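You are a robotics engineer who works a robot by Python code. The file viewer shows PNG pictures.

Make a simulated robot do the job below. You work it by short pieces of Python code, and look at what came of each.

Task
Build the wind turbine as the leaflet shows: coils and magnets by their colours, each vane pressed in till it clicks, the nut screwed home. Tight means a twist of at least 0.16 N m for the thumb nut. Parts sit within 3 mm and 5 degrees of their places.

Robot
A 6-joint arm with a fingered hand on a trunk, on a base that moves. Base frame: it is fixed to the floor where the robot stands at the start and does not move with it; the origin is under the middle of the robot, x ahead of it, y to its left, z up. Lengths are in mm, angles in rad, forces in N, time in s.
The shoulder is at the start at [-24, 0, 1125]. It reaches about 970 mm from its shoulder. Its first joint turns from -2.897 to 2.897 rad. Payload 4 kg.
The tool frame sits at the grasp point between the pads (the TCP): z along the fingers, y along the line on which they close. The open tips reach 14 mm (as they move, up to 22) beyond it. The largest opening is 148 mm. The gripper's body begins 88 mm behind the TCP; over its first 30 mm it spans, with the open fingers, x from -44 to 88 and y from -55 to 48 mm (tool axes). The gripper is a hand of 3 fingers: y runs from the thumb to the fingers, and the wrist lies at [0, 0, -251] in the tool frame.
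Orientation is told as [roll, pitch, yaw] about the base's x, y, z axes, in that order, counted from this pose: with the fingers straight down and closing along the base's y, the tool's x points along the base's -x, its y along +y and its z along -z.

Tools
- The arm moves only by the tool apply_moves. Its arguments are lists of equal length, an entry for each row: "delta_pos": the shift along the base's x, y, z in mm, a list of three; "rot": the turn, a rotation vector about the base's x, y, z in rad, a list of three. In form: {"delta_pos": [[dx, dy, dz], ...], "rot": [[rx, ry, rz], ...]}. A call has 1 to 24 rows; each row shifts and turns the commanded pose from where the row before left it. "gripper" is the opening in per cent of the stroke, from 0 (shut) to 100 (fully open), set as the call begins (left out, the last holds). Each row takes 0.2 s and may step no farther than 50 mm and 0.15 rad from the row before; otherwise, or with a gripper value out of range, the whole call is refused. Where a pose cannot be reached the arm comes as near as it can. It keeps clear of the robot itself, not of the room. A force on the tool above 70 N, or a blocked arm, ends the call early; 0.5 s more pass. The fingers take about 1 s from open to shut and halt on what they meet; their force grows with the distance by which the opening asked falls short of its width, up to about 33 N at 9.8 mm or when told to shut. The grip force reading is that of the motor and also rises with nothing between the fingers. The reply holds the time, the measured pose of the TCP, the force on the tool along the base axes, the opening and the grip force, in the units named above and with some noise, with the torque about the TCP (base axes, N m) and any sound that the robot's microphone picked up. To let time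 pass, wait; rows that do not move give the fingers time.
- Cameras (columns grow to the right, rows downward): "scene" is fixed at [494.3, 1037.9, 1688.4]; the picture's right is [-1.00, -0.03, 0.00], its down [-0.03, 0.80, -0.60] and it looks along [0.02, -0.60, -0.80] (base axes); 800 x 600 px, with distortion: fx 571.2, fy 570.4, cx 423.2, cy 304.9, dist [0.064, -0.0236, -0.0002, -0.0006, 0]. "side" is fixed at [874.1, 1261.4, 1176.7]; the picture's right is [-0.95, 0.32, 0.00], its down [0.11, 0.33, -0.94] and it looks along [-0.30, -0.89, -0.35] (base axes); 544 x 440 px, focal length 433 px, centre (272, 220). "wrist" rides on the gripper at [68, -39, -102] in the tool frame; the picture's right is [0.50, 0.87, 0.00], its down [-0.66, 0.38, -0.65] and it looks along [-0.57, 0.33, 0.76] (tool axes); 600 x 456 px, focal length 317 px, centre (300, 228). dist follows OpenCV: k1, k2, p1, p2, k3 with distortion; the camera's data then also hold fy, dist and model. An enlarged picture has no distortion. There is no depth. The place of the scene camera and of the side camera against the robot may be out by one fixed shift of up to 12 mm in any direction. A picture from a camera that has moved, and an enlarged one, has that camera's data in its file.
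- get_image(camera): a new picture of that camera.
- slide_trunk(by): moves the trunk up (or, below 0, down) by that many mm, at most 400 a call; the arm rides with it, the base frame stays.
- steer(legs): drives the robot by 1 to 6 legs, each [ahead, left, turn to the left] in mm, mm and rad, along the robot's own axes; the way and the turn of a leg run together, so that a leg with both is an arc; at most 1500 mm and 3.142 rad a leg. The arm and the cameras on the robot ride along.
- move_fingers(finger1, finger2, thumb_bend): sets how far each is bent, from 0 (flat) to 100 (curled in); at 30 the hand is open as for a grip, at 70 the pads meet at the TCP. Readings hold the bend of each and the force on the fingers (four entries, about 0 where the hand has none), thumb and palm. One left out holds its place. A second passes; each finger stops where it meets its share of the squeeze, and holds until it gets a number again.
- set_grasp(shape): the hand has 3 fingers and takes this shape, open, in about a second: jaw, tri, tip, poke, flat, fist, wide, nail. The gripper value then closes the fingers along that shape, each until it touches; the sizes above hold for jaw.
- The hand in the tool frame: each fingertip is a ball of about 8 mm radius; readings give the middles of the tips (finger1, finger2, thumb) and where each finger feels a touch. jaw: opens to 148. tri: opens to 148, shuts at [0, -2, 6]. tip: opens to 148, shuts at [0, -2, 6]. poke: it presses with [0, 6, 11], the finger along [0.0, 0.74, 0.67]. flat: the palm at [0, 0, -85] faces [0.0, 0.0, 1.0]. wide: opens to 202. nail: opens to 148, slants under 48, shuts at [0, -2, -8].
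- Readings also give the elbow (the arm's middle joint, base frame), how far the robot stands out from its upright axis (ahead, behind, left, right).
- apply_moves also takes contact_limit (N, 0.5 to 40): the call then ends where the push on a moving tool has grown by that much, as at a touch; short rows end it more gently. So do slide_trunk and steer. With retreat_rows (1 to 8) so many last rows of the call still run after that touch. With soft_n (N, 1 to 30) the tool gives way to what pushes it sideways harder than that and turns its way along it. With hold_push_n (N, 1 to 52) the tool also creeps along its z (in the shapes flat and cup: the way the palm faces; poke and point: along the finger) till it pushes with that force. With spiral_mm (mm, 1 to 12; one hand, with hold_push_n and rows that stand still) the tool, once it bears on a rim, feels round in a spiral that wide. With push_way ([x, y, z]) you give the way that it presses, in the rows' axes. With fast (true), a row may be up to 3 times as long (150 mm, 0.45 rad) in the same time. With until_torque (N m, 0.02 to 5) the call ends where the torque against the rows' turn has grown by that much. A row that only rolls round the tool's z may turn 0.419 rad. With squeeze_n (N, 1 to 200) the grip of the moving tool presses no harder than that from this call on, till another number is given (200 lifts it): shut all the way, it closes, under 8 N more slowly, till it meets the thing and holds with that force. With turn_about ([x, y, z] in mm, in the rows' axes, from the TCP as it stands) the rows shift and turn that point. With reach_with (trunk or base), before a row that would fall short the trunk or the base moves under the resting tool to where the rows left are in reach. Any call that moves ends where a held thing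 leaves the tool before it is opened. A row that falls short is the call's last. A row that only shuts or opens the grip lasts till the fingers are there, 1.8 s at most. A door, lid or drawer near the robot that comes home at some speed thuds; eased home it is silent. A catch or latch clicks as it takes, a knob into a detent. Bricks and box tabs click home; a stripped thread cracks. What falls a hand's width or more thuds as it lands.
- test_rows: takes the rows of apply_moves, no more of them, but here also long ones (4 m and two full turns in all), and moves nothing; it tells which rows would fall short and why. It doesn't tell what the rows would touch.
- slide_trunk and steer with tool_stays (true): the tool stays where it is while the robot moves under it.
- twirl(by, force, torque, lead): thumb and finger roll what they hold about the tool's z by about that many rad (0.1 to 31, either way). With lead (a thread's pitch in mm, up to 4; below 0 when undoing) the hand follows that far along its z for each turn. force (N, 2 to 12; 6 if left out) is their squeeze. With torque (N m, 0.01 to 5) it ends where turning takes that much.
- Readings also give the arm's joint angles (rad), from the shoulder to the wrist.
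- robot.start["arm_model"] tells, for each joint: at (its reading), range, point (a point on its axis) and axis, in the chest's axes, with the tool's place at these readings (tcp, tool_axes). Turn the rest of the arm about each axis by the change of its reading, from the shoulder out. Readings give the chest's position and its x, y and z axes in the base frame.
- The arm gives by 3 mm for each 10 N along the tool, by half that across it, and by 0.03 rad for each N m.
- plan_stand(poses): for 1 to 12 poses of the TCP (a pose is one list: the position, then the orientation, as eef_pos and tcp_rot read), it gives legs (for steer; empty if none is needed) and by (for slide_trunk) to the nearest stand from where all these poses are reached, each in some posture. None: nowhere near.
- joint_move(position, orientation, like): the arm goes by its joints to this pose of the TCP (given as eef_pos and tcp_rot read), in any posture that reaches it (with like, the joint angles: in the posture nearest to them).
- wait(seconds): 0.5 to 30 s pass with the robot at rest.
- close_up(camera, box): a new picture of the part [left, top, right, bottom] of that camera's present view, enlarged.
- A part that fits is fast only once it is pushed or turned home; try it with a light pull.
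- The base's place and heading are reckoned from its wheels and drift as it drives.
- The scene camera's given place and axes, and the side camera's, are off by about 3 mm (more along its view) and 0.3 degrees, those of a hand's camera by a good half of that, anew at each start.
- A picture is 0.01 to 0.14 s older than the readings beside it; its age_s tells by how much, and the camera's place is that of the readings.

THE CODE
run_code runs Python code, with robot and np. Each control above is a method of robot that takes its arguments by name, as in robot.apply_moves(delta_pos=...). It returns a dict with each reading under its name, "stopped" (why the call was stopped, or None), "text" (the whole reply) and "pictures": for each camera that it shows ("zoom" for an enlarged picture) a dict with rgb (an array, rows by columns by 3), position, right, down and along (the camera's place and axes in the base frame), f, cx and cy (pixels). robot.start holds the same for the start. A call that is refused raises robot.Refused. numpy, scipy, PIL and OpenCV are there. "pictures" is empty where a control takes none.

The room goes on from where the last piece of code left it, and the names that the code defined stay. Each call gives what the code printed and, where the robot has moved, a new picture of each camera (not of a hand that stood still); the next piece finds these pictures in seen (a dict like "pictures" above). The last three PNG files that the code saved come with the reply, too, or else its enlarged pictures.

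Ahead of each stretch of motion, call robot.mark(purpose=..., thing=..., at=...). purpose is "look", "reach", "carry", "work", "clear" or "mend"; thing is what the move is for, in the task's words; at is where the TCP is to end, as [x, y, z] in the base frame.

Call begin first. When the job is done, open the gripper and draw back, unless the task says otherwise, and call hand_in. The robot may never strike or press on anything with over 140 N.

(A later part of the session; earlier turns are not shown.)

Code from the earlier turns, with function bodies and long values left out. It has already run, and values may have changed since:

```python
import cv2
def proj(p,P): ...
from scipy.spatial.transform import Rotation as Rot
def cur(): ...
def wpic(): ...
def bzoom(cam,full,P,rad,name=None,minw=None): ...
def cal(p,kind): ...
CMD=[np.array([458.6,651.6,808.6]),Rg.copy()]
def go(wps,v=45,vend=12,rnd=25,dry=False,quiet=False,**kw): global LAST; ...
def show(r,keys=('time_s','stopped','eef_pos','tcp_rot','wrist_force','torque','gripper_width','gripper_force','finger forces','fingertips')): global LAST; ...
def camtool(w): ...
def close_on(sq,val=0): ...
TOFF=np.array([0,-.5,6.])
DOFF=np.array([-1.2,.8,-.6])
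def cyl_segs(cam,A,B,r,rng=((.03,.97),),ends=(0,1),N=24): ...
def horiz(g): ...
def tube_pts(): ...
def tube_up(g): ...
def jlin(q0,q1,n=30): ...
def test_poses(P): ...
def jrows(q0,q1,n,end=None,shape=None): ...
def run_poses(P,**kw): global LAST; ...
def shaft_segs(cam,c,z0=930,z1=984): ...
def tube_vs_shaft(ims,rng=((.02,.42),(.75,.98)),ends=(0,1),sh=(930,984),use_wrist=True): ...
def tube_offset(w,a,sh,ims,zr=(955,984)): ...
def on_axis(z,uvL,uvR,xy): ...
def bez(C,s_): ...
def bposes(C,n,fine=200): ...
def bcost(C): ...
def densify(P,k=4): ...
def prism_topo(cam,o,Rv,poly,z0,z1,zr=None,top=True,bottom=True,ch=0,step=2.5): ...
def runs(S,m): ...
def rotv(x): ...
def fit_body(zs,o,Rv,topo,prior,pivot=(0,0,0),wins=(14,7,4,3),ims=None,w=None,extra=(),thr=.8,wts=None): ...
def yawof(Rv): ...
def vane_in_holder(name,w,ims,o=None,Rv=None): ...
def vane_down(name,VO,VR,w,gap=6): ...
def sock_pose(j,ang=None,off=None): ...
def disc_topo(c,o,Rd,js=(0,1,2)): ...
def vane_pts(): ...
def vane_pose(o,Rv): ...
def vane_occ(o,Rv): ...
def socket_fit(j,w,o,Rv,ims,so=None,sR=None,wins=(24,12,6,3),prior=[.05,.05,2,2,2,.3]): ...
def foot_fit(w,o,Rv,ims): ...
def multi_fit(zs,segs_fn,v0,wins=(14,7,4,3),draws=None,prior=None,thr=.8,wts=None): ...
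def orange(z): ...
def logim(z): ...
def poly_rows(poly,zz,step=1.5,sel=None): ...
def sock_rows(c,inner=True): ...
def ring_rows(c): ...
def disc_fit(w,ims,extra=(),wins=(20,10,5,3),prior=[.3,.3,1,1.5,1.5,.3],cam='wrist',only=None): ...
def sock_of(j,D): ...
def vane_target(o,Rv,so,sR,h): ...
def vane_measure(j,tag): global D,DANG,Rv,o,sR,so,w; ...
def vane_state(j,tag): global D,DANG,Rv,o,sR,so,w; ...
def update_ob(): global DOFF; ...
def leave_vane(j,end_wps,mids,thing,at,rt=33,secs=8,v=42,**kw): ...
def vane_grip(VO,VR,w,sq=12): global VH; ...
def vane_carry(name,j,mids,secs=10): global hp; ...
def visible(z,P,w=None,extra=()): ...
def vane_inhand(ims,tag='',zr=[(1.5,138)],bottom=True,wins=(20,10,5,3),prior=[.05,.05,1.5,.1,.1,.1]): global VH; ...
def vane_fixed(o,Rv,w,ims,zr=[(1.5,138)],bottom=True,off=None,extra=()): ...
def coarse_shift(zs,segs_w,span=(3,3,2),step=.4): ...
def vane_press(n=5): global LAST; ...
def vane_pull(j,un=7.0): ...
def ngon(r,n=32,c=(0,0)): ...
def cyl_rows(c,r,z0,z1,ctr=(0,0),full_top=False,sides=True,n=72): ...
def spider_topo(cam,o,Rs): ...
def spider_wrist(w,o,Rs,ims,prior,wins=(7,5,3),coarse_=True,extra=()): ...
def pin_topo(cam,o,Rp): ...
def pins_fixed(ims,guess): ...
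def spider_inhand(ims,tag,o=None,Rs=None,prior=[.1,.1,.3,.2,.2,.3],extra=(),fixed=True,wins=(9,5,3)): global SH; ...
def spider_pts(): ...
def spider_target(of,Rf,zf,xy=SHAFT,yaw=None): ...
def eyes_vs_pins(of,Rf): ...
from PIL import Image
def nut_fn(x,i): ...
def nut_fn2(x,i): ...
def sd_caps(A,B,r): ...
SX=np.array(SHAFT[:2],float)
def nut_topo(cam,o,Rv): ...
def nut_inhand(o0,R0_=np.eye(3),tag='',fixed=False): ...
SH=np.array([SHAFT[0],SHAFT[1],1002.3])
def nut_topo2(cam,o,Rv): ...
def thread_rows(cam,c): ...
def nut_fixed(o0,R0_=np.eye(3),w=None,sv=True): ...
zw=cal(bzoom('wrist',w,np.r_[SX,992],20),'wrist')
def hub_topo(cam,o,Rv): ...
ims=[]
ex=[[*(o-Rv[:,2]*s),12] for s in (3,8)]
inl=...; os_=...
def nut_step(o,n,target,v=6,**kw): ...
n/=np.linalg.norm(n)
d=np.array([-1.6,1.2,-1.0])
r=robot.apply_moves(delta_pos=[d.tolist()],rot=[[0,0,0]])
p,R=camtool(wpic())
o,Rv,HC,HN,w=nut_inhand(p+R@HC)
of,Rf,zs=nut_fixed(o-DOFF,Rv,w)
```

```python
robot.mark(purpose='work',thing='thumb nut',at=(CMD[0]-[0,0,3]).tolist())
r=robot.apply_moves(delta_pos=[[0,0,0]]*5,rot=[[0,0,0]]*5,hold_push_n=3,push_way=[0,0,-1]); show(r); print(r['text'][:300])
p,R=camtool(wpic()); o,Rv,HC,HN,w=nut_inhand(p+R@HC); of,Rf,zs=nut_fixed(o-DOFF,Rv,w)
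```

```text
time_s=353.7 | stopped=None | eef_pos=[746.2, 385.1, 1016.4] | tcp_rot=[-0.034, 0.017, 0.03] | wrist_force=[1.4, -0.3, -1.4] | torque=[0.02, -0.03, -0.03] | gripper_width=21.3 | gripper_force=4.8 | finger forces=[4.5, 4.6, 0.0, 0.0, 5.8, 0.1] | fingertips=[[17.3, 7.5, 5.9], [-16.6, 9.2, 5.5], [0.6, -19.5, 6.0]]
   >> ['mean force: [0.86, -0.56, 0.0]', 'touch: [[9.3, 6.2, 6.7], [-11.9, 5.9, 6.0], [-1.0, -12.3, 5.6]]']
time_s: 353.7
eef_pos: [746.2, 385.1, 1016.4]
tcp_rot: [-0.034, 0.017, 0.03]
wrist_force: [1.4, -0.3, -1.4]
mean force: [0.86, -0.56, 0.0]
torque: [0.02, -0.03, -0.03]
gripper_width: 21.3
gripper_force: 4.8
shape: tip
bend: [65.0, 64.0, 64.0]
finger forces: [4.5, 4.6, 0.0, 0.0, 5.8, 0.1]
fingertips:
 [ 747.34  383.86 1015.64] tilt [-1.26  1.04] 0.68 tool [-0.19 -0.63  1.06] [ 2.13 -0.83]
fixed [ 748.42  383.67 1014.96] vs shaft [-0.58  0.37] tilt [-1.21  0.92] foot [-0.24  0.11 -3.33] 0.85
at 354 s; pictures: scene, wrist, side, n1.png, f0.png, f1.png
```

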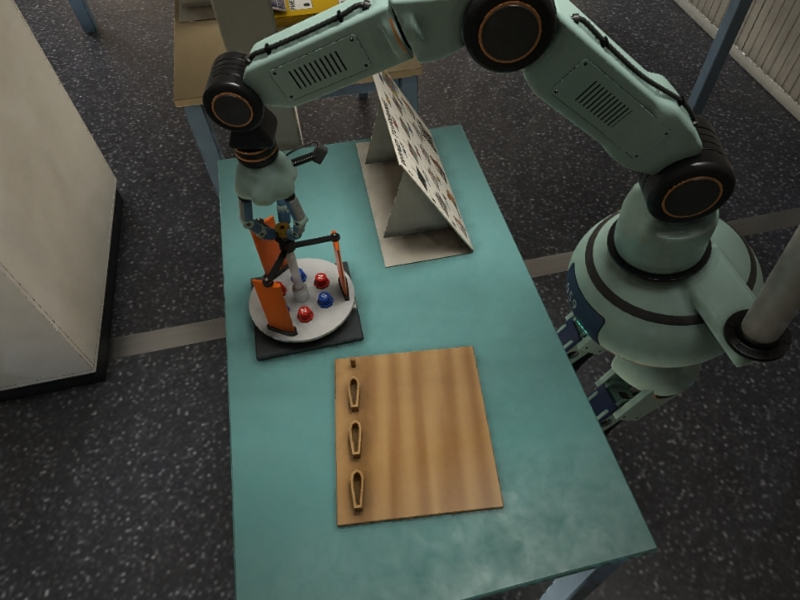

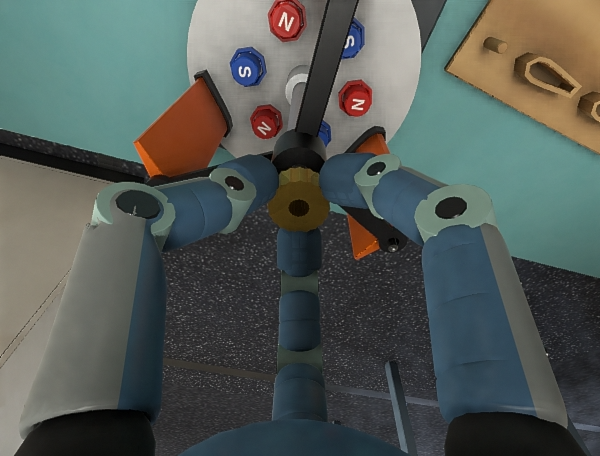

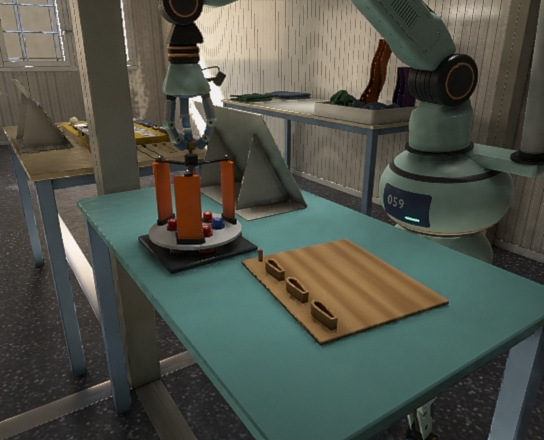

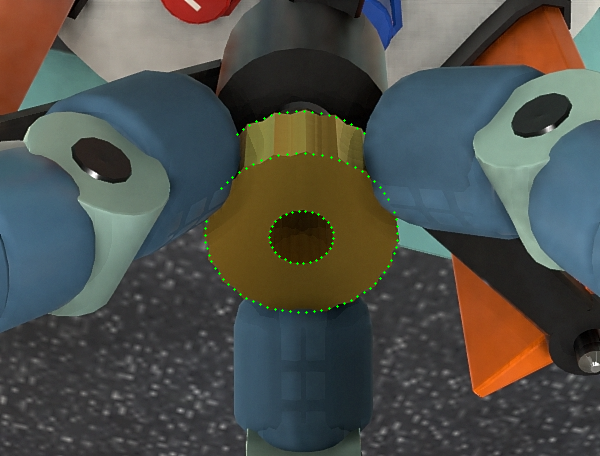

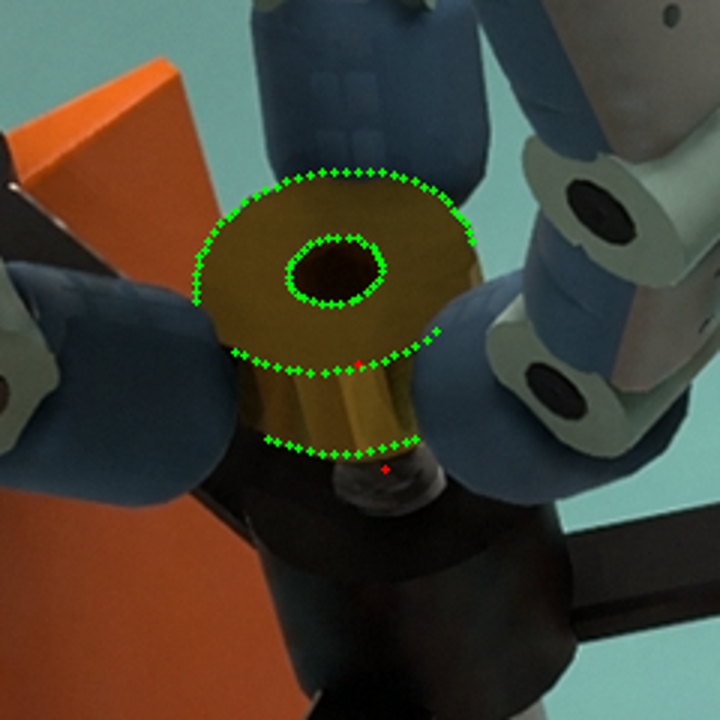

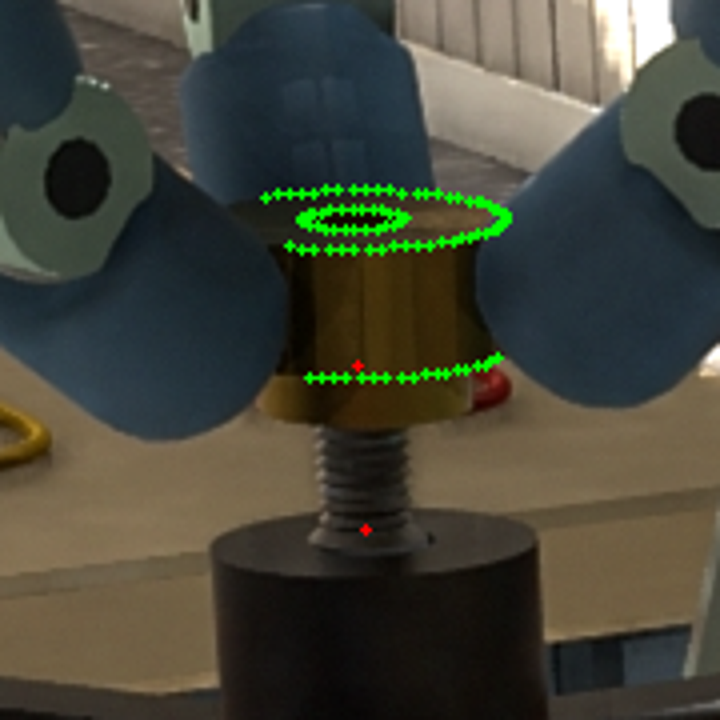

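```python
r=robot.apply_moves(delta_pos=[[0,0,0]]*7,rot=[[0,0,0]]*7,hold_push_n=3,push_way=[0,0,-1]); show(r)
p,R=camtool(wpic()); o,Rv,HC,HN,w=nut_inhand(p+R@HC); of,Rf,zs=nut_fixed(o-DOFF,Rv,w)
```

```text
time_s=355.5 | stopped=None | eef_pos=[747.0, 384.8, 1009.3] | tcp_rot=[-0.032, 0.015, 0.03] | wrist_force=[3.1, -2.0, 1.0] | torque=[-0.04, -0.04, 0.02] | gripper_width=20.9 | gripper_force=7.1 | finger forces=[4.8, 6.4, 0.0, 0.1, 8.0, 0.1] | fingertips=[[14.7, 8.4, 5.7], [-17.6, 7.7, 6.0], [0.6, -19.5, 6.0]]
   >> ['mean force: [1.6, -1.38, 0.21]', 'touch: [[10.4, 5.1, 5.8], [-13.0, 5.0, 6.1], [-1.2, -13.6, 6.6]]']
 [ 748.15  382.51 1010.86] tilt [-0.03  0.64] 0.71 tool [-1.06 -1.32  0.65] [ 0.74 -1.23]
fixed [ 749.23  382.9  1009.7 ] vs shaft [ 0.23 -0.4 ] tilt [-0.09 -0.05] foot [ 0.26 -0.39 -8.6 ] 0.89
at 356 s; pictures: scene, wrist, side, n1.png, f0.png, f1.png
```

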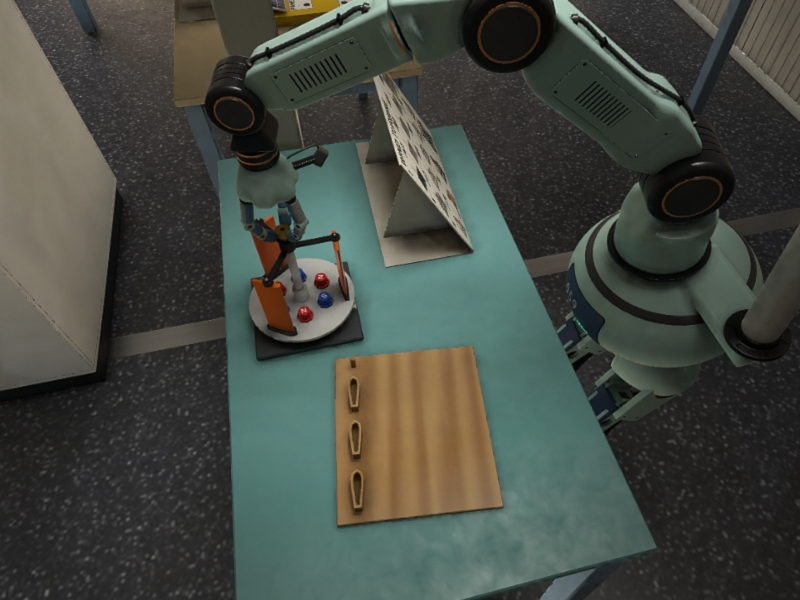

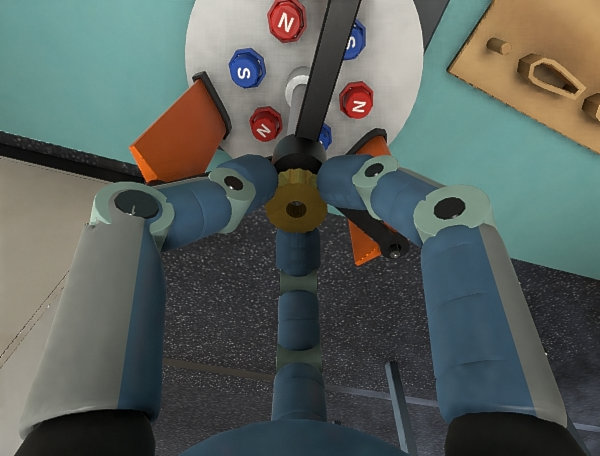

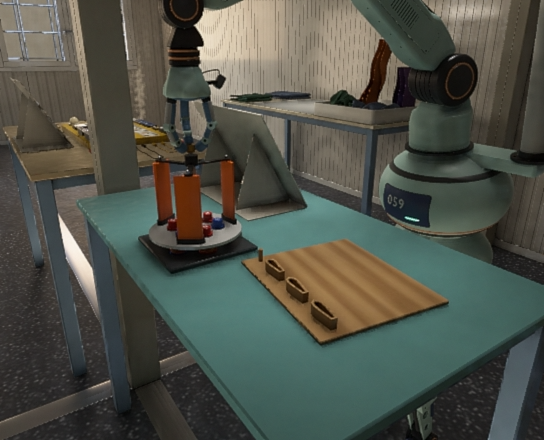

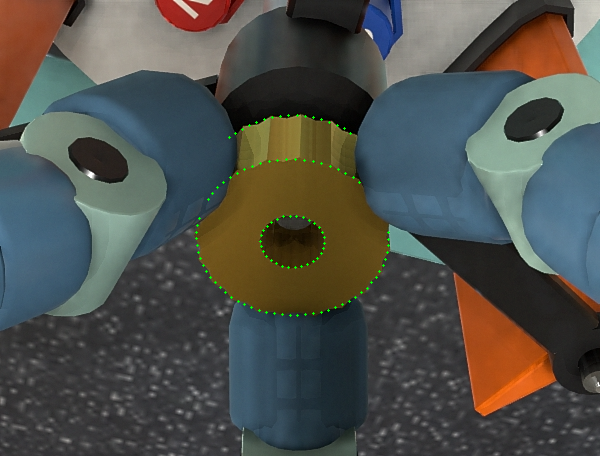

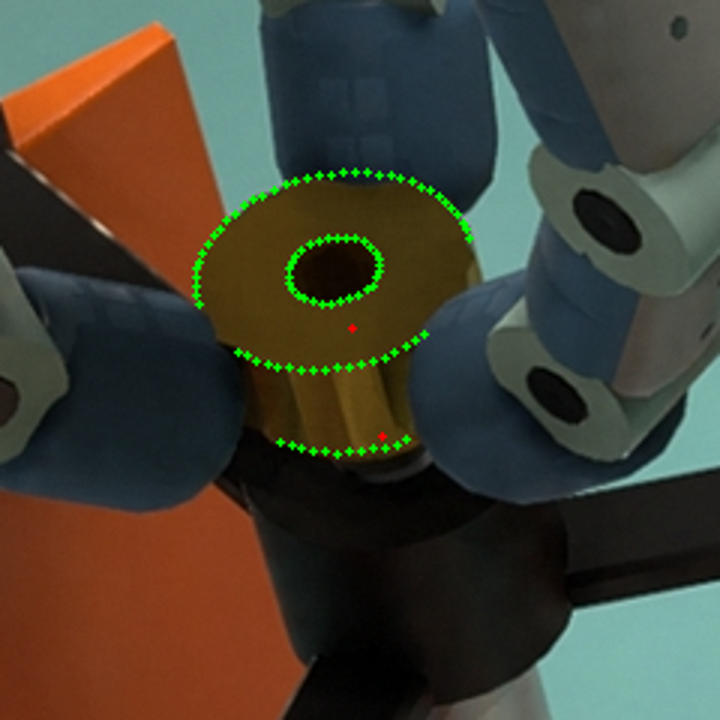

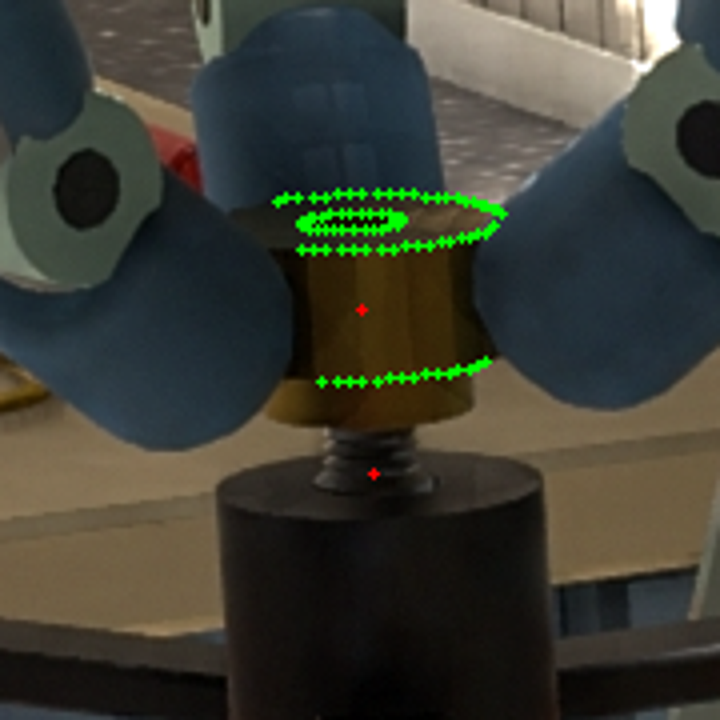

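```python
d=R@np.array([*(HC[:2]-TOFF[:2]),0]); d[2]=0; print(d)
r=robot.apply_moves(delta_pos=[d.tolist(),[0,0,0],[0,0,0]],rot=[[0,0,0]]*3); show(r); CMD[:]=cur()
p,R=camtool(wpic()); o,Rv,HC,HN,w=nut_inhand(p+R@HC); of,Rf,zs=nut_fixed(o-DOFF,Rv,w)
```

```text
[ 1.09 -0.79  0.  ]
time_s=356.2 | stopped=None | eef_pos=[747.2, 384.7, 1009.1] | tcp_rot=[-0.032, 0.015, 0.03] | wrist_force=[1.0, -0.3, 3.1] | torque=[0.03, -0.02, -0.02] | gripper_width=21.4 | gripper_force=6.8 | finger forces=[6.3, 7.0, 0.0, 0.0, 7.7, 0.0] | fingertips=[[14.7, 8.4, 5.7], [-16.0, 7.5, 6.0], [0.6, -19.5, 6.0]]
   >> ['mean force: [0.49, -0.62, 2.64]', 'touch: [[9.4, 5.0, 7.3], [-13.3, 5.5, 5.4], [-0.5, -13.7, 5.9]]']
 [ 748.16  382.51 1010.8 ] tilt [0.1 0.5] 0.68 tool [-0.91 -1.27  0.42] [ 0.68 -1.36]
fixed [ 749.25  382.87 1009.68] vs shaft [ 0.25 -0.43] tilt [ 0.06 -0.19] foot [ 0.24 -0.38 -8.62] 0.88
at 356 s; pictures: scene, wrist, side, n1.png, f0.png, f1.png
```

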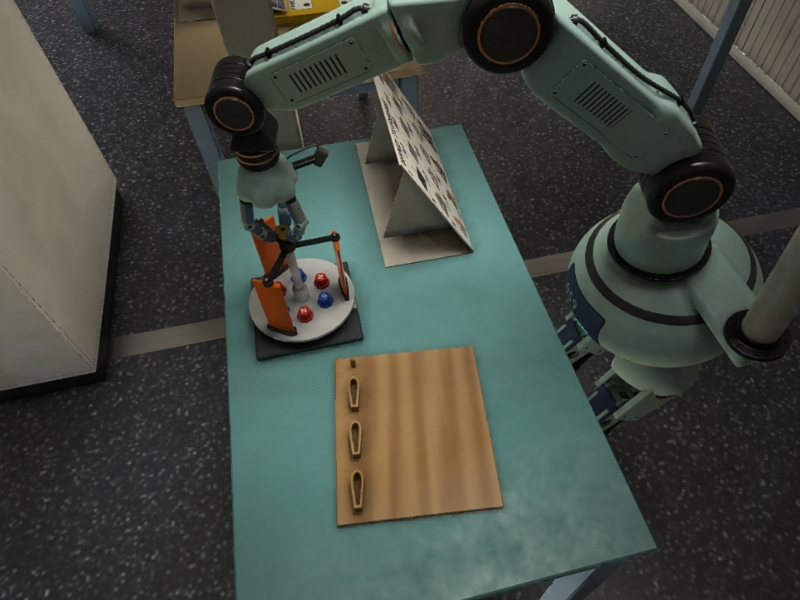

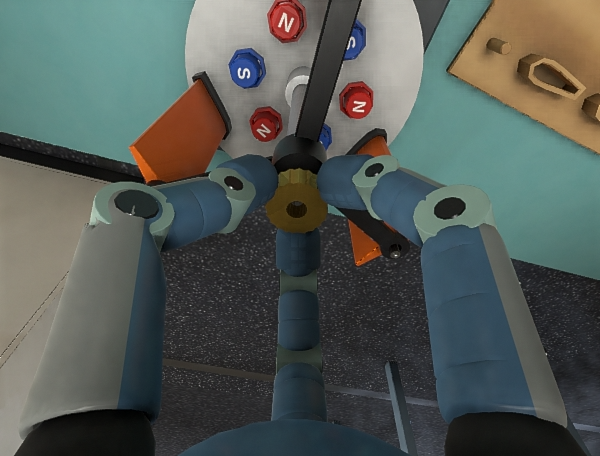

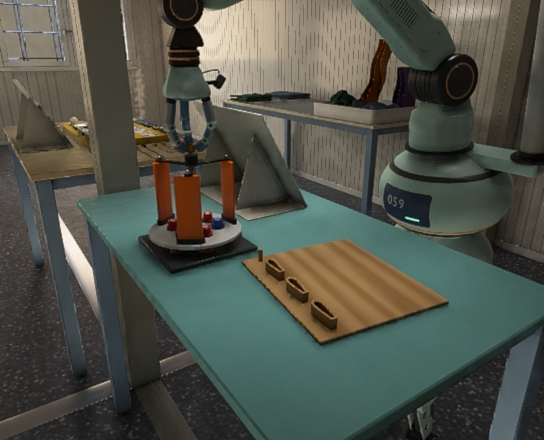

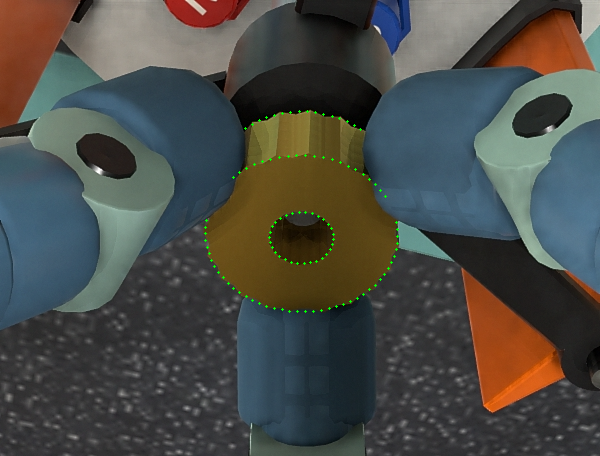

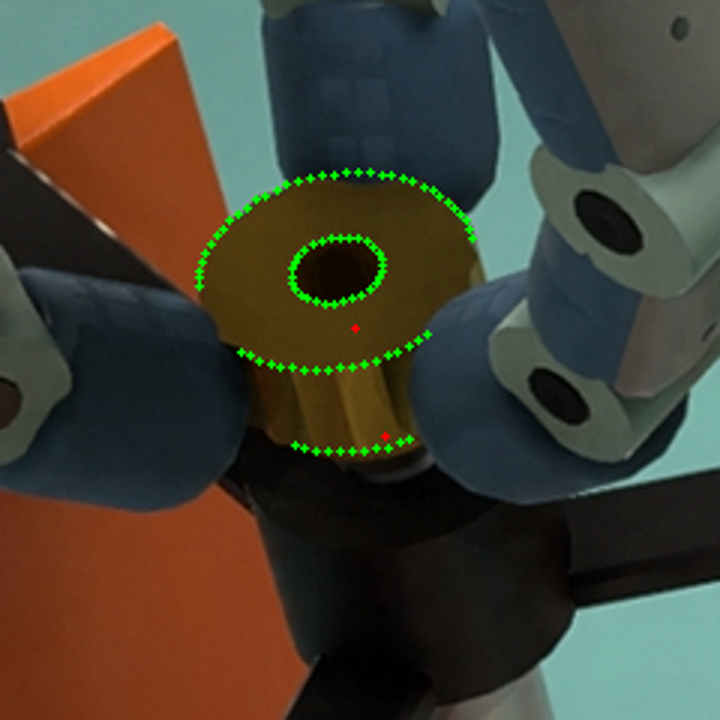

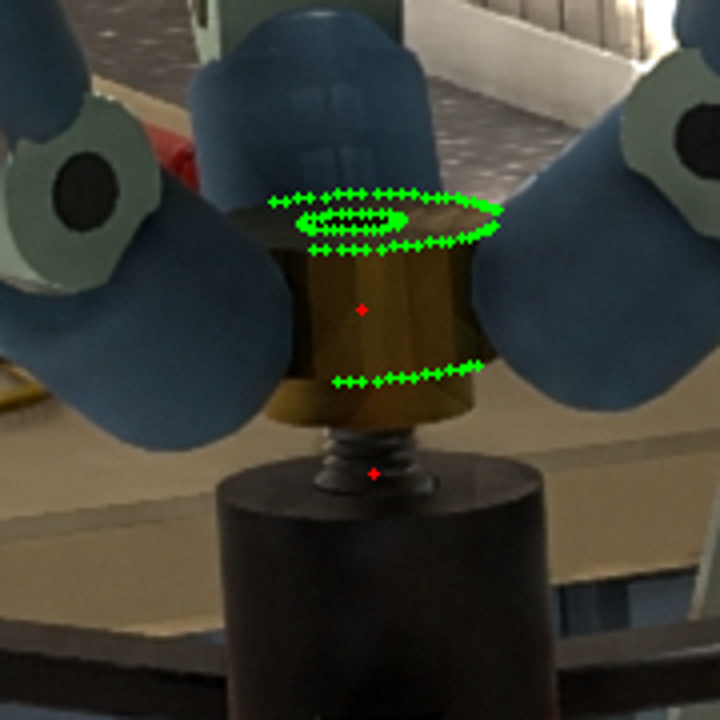

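```python
robot.mark(purpose='work',thing='thumb nut',at=(CMD[0]-[0,0,5.5]).tolist())
r=robot.twirl(by=9.4,force=6,torque=0.22,lead=1.25); show(r); print(r['text'][:200]); CMD[:]=cur()
p,R=camtool(wpic()); o,Rv,HC,HN,w=nut_inhand(o-[0,0,1.5]); of,Rf,zs=nut_fixed(o-DOFF,Rv,w)
```

```text
time_s=384.9 | stopped=None | eef_pos=[748.9, 384.7, 1008.0] | tcp_rot=[0.03, -0.017, -3.092] | wrist_force=[0.1, -1.0, -0.1] | torque=[-0.01, -0.01, 0.01] | gripper_width=29.4 | gripper_force=0.1 | finger forces=[0.0, 0.0, 0.0, 0.0, 0.0, 0.0] | fingertips=[[19.4, 12.2, 5.7], [-19.9, 11.9, 6.1], [0.4, -23.1, 6.2]]
   >> ['mean force: [0.01, 0.2, -0.17]', 'fingers rolled: 9.407', 'strokes: 4']
time_s: 384.9
eef_pos: [748.9, 384.7, 1008.0]
tcp_rot: [0.03, -0.017, -3.092]
wrist_force: [0.1, -1.0, -0.1]
mean force: [0.01, 0.2, -0.17]
torque: [-0.01, -0.01, 0.01]
gripper_width: 29.4
gripper_for
 [ 748.32  383.62 1007.39] tilt [-0.07 -0.59] 0.66 tool [-0.45  1.18 -0.65] [-1.17  2.26]
fixed [ 749.18  382.97 1008.01] vs shaft [ 0.18 -0.33] tilt [ 0.47 -0.17] foot [  0.05  -0.28 -10.29] 0.89
at 385 s; pictures: scene, wrist, side, n1.png, f0.png, f1.png
```

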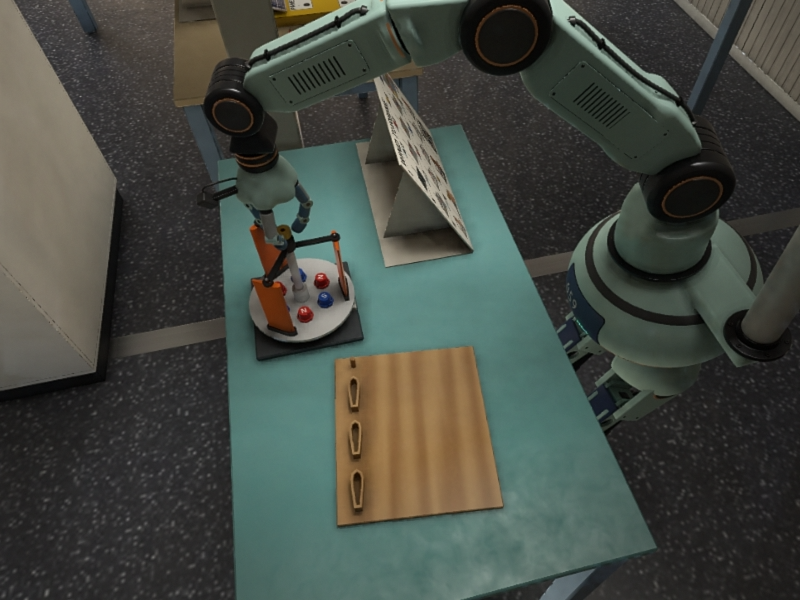

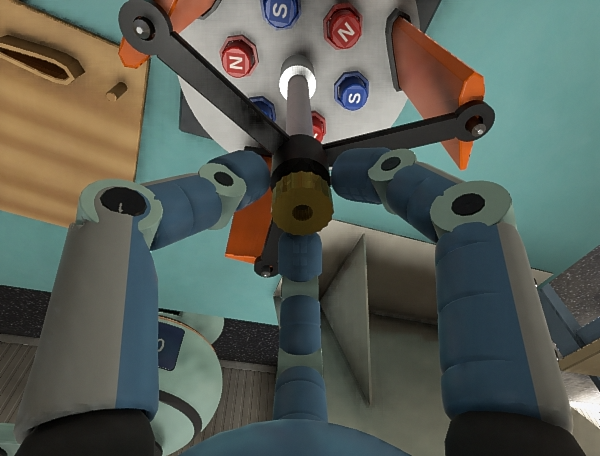

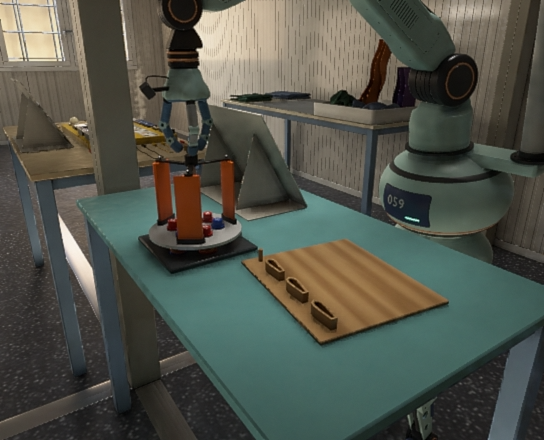

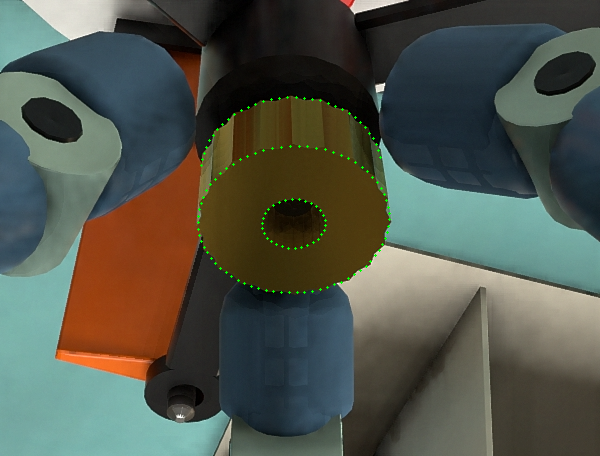

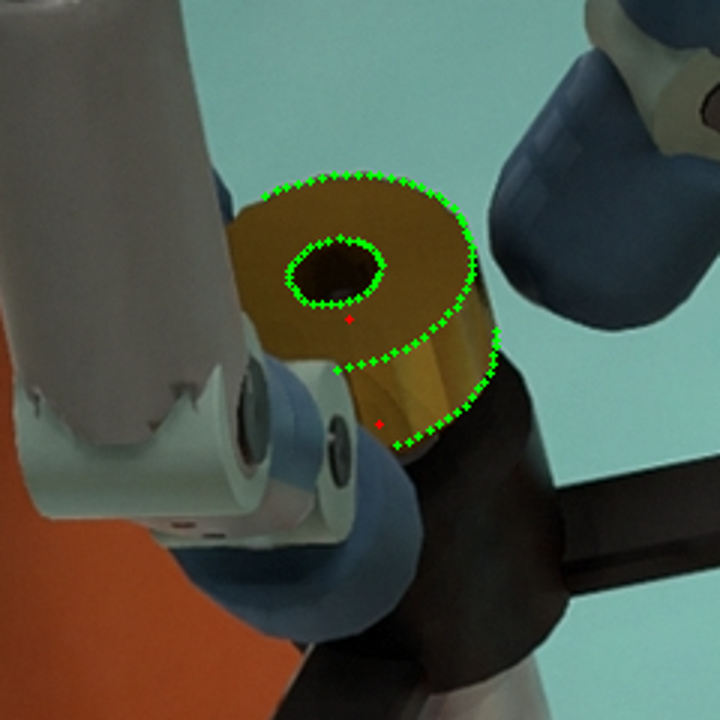

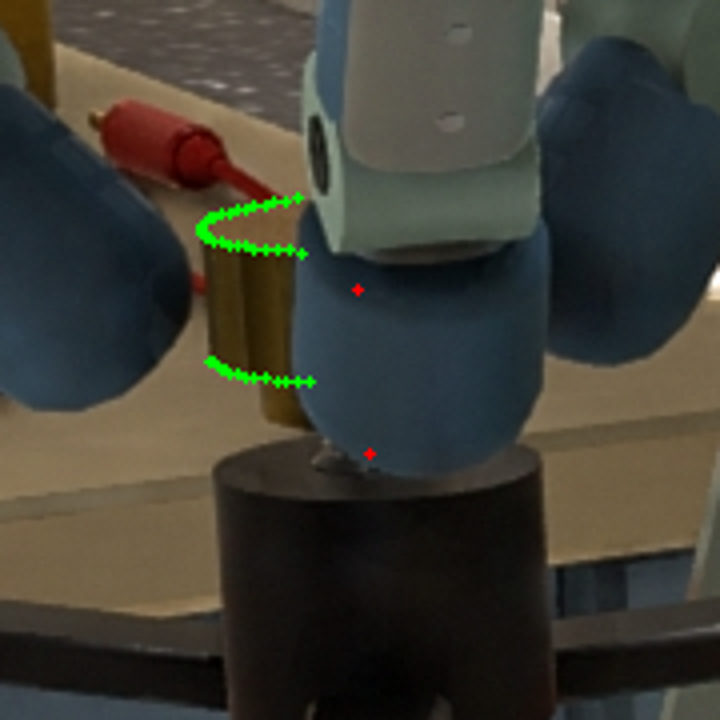

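```python
robot.mark(purpose='work',thing='thumb nut',at=(CMD[0]-[0,0,3.8]).tolist())
r=robot.twirl(by=28,force=8,torque=0.24,lead=1.25); show(r); print(r['text']); CMD[:]=cur()
p,R=camtool(wpic()); o,Rv,HC,HN,w=nut_inhand(o-[0,0,3.8]); of,Rf,zs=nut_fixed(o-DOFF,Rv,w)
```

```text
time_s=471.4 | stopped=the twist at the wrist rose to the torque asked for | eef_pos=[745.5, 384.6, 1000.7] | tcp_rot=[-0.002, -0.044, -2.137] | wrist_force=[0.2, -1.4, -0.5] | torque=[-0.03, -0.03, -0.01] | gripper_width=30.9 | gripper_force=0.1 | finger forces=[0.0, 0.0, 0.1, 0.0, 0.0, 0.0] | fingertips=[[20.6, 11.3, 6.2], [-19.9, 11.9, 6.1], [0.4, -23.1, 6.2]]
   >> ['mean force: [-0.43, 0.32, -0.01]', 'fingers rolled: 18.169', 'strokes: 9', 'stopped: the twist at the wrist rose to the torque asked for']
time_s: 471.4
eef_pos: [745.5, 384.6, 1000.7]
tcp_rot: [-0.002, -0.044, -2.137]
wrist_force: [0.2, -1.4, -0.5]
mean force: [-0.43, 0.32, -0.01]
torque: [-0.03, -0.03, -0.01]
gripper_width: 30.9
gripper_force: 0.1
shape: tip
bend: [62.0, 62.0, 61.0]
finger forces: [0.0, 0.0, 0.1, 0.0, 0.0, 0.0]
fingertips: [[20.6, 11.3, 6.2], [-19.9, 11.9, 6.1], [0.4, -23.1, 6.2]]
joint angles: [0.23, 0.656, 0.0, 1.222, -0.003, 1.159, 0.62]
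elbow: [421.7, 383.5, 1360.8]
trunk travel left (down, up): [-275.0, 42.0]
robot x, y, heading: [153.2, 364.0, 0.281]
stands out: [639.0, 278.0, 335.0, 260.0]
chest position: [102.2, 348.5, 1129.7]
chest axes: [[0.9525, 0.2743, -0.1322], [-0.2767, 0.961, 0.0], [0.1271, 0.0366, 0.9912]]
fingers rolled: 18.169
strokes: 9
stopped: the twist at the wrist rose to the torque asked for
 [ 748.68  383.92 1004.24] tilt [ 0.15 -0.28] 0.65 tool [ 0.3   2.75 -3.94] [-2.52  0.16]
fixed [ 749.16  382.89 1004.75] vs shaft [ 0.16 -0.41] tilt [0.01 0.02] foot [  0.16  -0.41 -13.55] 0.93
at 471 s; pictures: scene, wrist, side, n1.png, f0.png, f1.png
```

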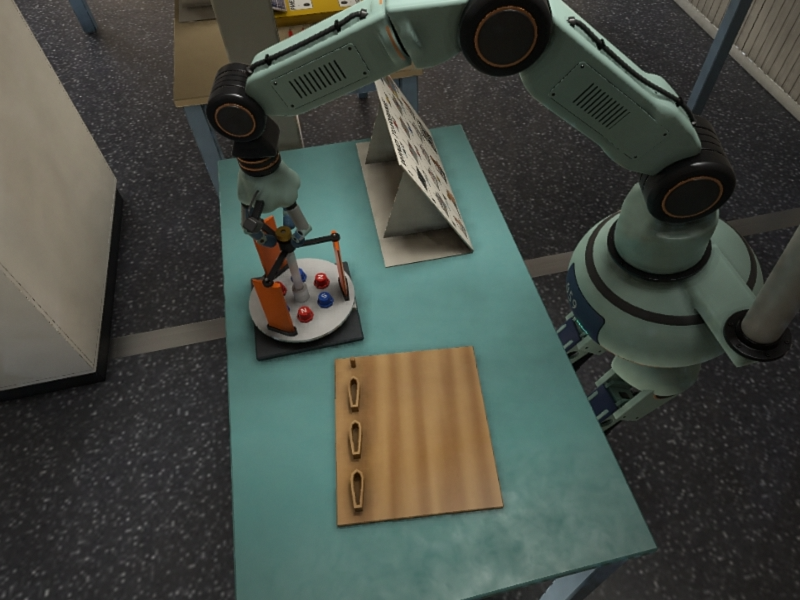

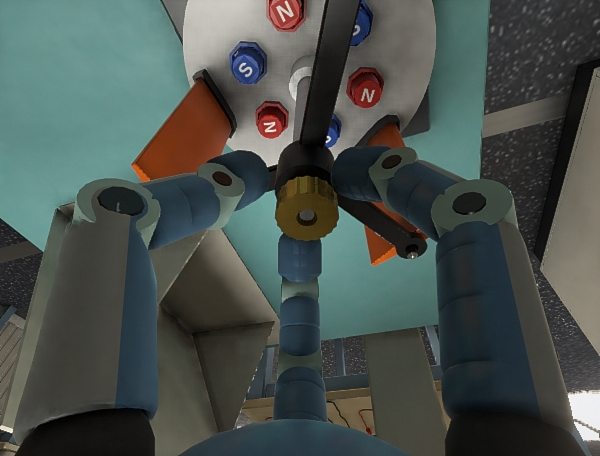

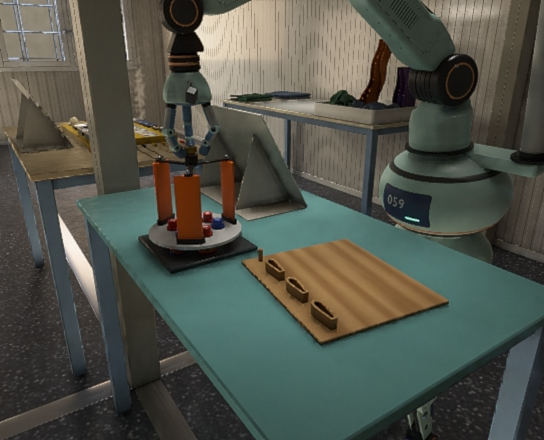

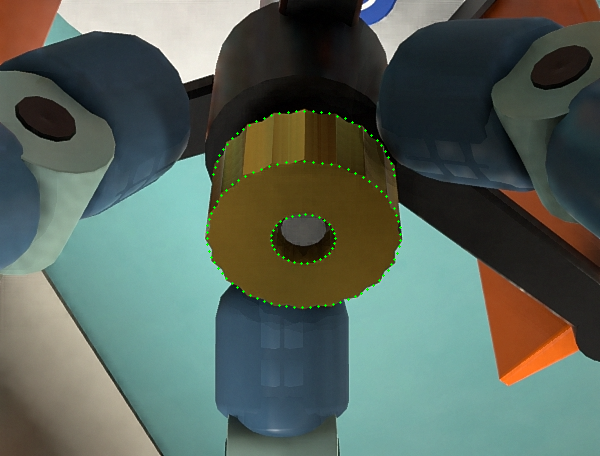

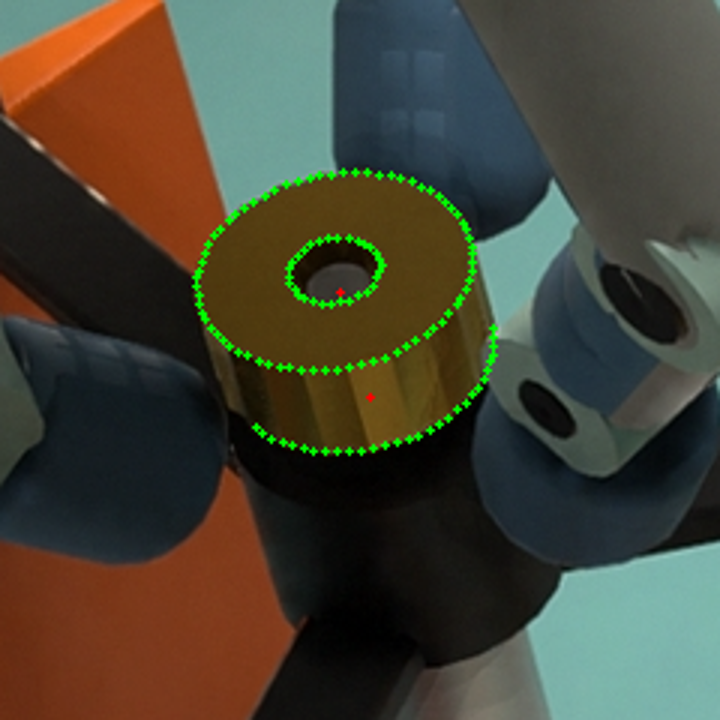

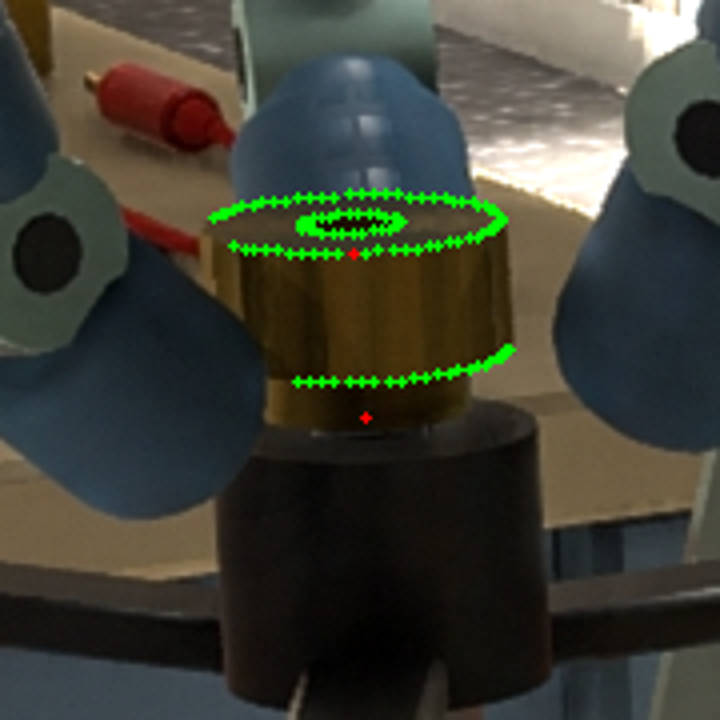

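```python
def knurl(z,o):
    a=np.arange(720)*np.pi/360; rr=np.linspace(11.2,14,29)
    P=np.stack([o[0]+np.outer(np.cos(a),rr),o[1]+np.outer(np.sin(a),rr),np.full((720,29),o[2])],-1).reshape(-1,3)
    uv=proj(z,P).astype(np.float32).reshape(720,29,2)
    im=cv2.remap(z['rgb'].astype(np.float32),uv[...,0],uv[...,1],cv2.INTER_LINEAR)
    g=((im[...,0]-im[...,2])/(im.sum(-1)+20))[:,7:22].mean(1); g=g-cv2.blur(np.tile(g,3)[:,None],(1,41))[720:1440,0]
    F=np.fft.rfft(g); k=np.argmax(np.abs(F[10:40]))+10
    return k,round(float(np.degrees(-np.angle(F[k]))/k),2),round(float(np.abs(F[k])/np.abs(F[10:40]).mean()),1)
Z0=zs[0]; O0=of.copy(); print('knurl before',knurl(Z0,O0))
p,R=camtool(w); mid=o-[0,0,5.3]; d=mid-(p+R@TOFF); print(d)
robot.mark(purpose='work',thing='thumb nut',at=(CMD[0]+d).tolist())
r=robot.apply_moves(delta_pos=[(d*.6).tolist(),(d*.4).tolist()],rot=[[0,0,0]]*2); CMD[0]=CMD[0]+d
r=close_on(10)
p,R=camtool(wpic()); o,Rv,HC,HN,w=nut_inhand(o)
```

```text
knurl before (np.int64(20), -1.47, 3.9)
[ 3.14 -1.15  4.61]
time_s=473.2 | stopped=None | eef_pos=[749.2, 384.1, 1005.7] | tcp_rot=[-0.002, -0.044, -2.137] | wrist_force=[-1.6, -0.2, 1.2] | torque=[0.03, 0.03, -0.03] | gripper_width=19.7 | gripper_force=7.5 | finger forces=[5.1, 5.1, 0.1, 0.0, 7.0, 0.0] | fingertips=[[14.4, 8.4, 5.8], [-15.5, 9.3, 5.7], [-0.2, -20.3, 5.4]]
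   >> ['mean force: [-0.19, 0.31, 0.4]', 'touch: [[11.1, 5.1, 6.5], [-9.8, 6.1, 6.1], [1.1, -14.3, 5.9]]']
 [ 749.08  383.78 1004.94] tilt [-0.26 -0.31] 0.7 tool [-0.66 -1.57  0.73] [-2.81 -0.25]
at 473 s; pictures: scene, wrist, side, n1.png
```

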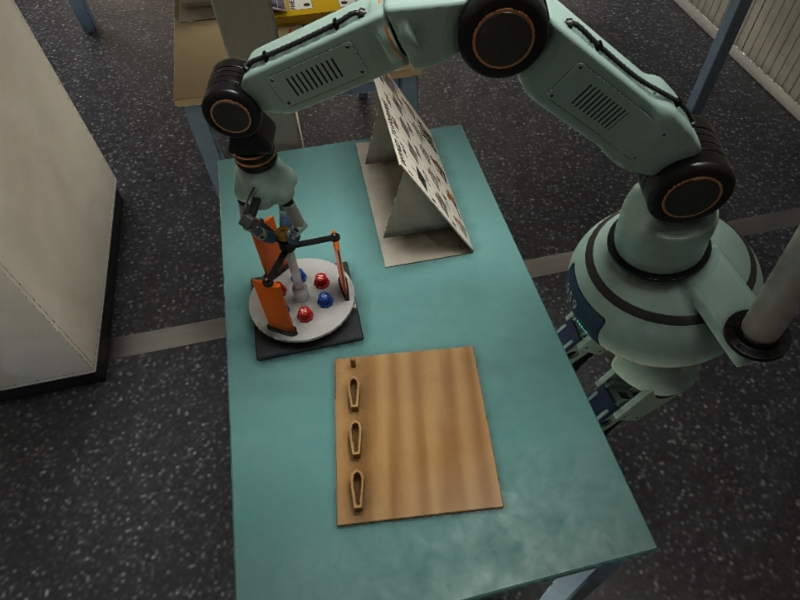

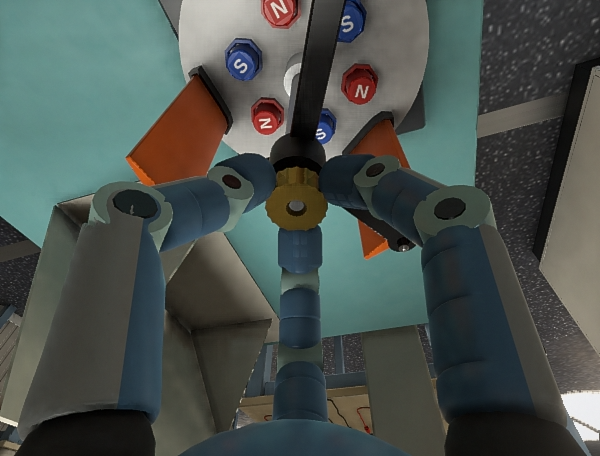

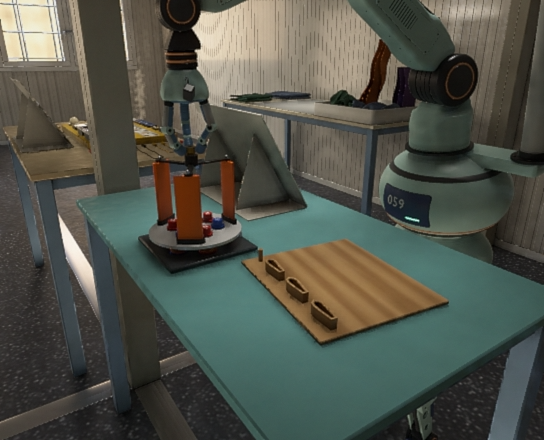

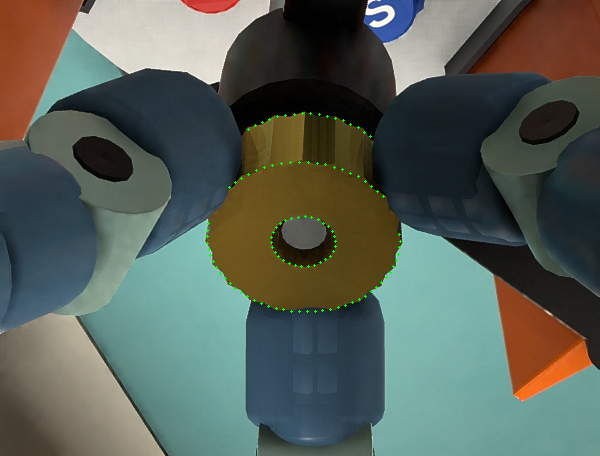

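```python
p,R=camtool(w); ta=(o-[0,0,5.3]-p)
r=robot.apply_moves(delta_pos=[[0,0,0]]*16,rot=[[0,0,-0.04]]*16,until_torque=0.22,squeeze_n=12,turn_about=ta.tolist()); show(r); CMD[:]=cur()
p,R=camtool(wpic()); o,Rv,HC,HN,w=nut_inhand(o); of,Rf,zs=nut_fixed(o-DOFF,Rv,w); print('knurl',knurl(zs[0],O0))
```

```text
time_s=476.4 | stopped=stopped in row 10: the torque grew by the amount asked; the commanded pose is now the measured one | eef_pos=[749.5, 384.0, 1005.3] | tcp_rot=[-0.004, -0.036, -2.507] | wrist_force=[0.6, -0.3, -0.4] | torque=[0.01, -0.01, 0.26] | gripper_width=20.3 | gripper_force=12.2 | finger forces=[10.4, 14.8, 0.1, 0.1, 12.2, 0.0] | fingertips=[[15.3, 6.6, 4.8], [-15.0, 11.4, 6.6], [-0.2, -18.6, 6.4]]
   >> ['touch: [[9.5, 4.8, 4.9], [-9.9, 7.4, 5.6], [-0.5, -13.7, 5.7]]', 'stopped in row 10: the torque grew by the amount asked; the commanded pose is now the measured one']
 [ 747.92  383.38 1004.63] tilt [-0.04 -0.45] 0.73 tool [-1.39 -1.32  0.59] [-2.38  0.06]
fixed [ 749.09  383.02 1004.77] vs shaft [ 0.09 -0.28] tilt [-0.31 -0.06] foot [  0.18  -0.27 -13.53] 0.93
knurl (np.int64(23), 7.29, 2.6)
at 476 s; pictures: scene, wrist, side, n1.png, f0.png, f1.png
```

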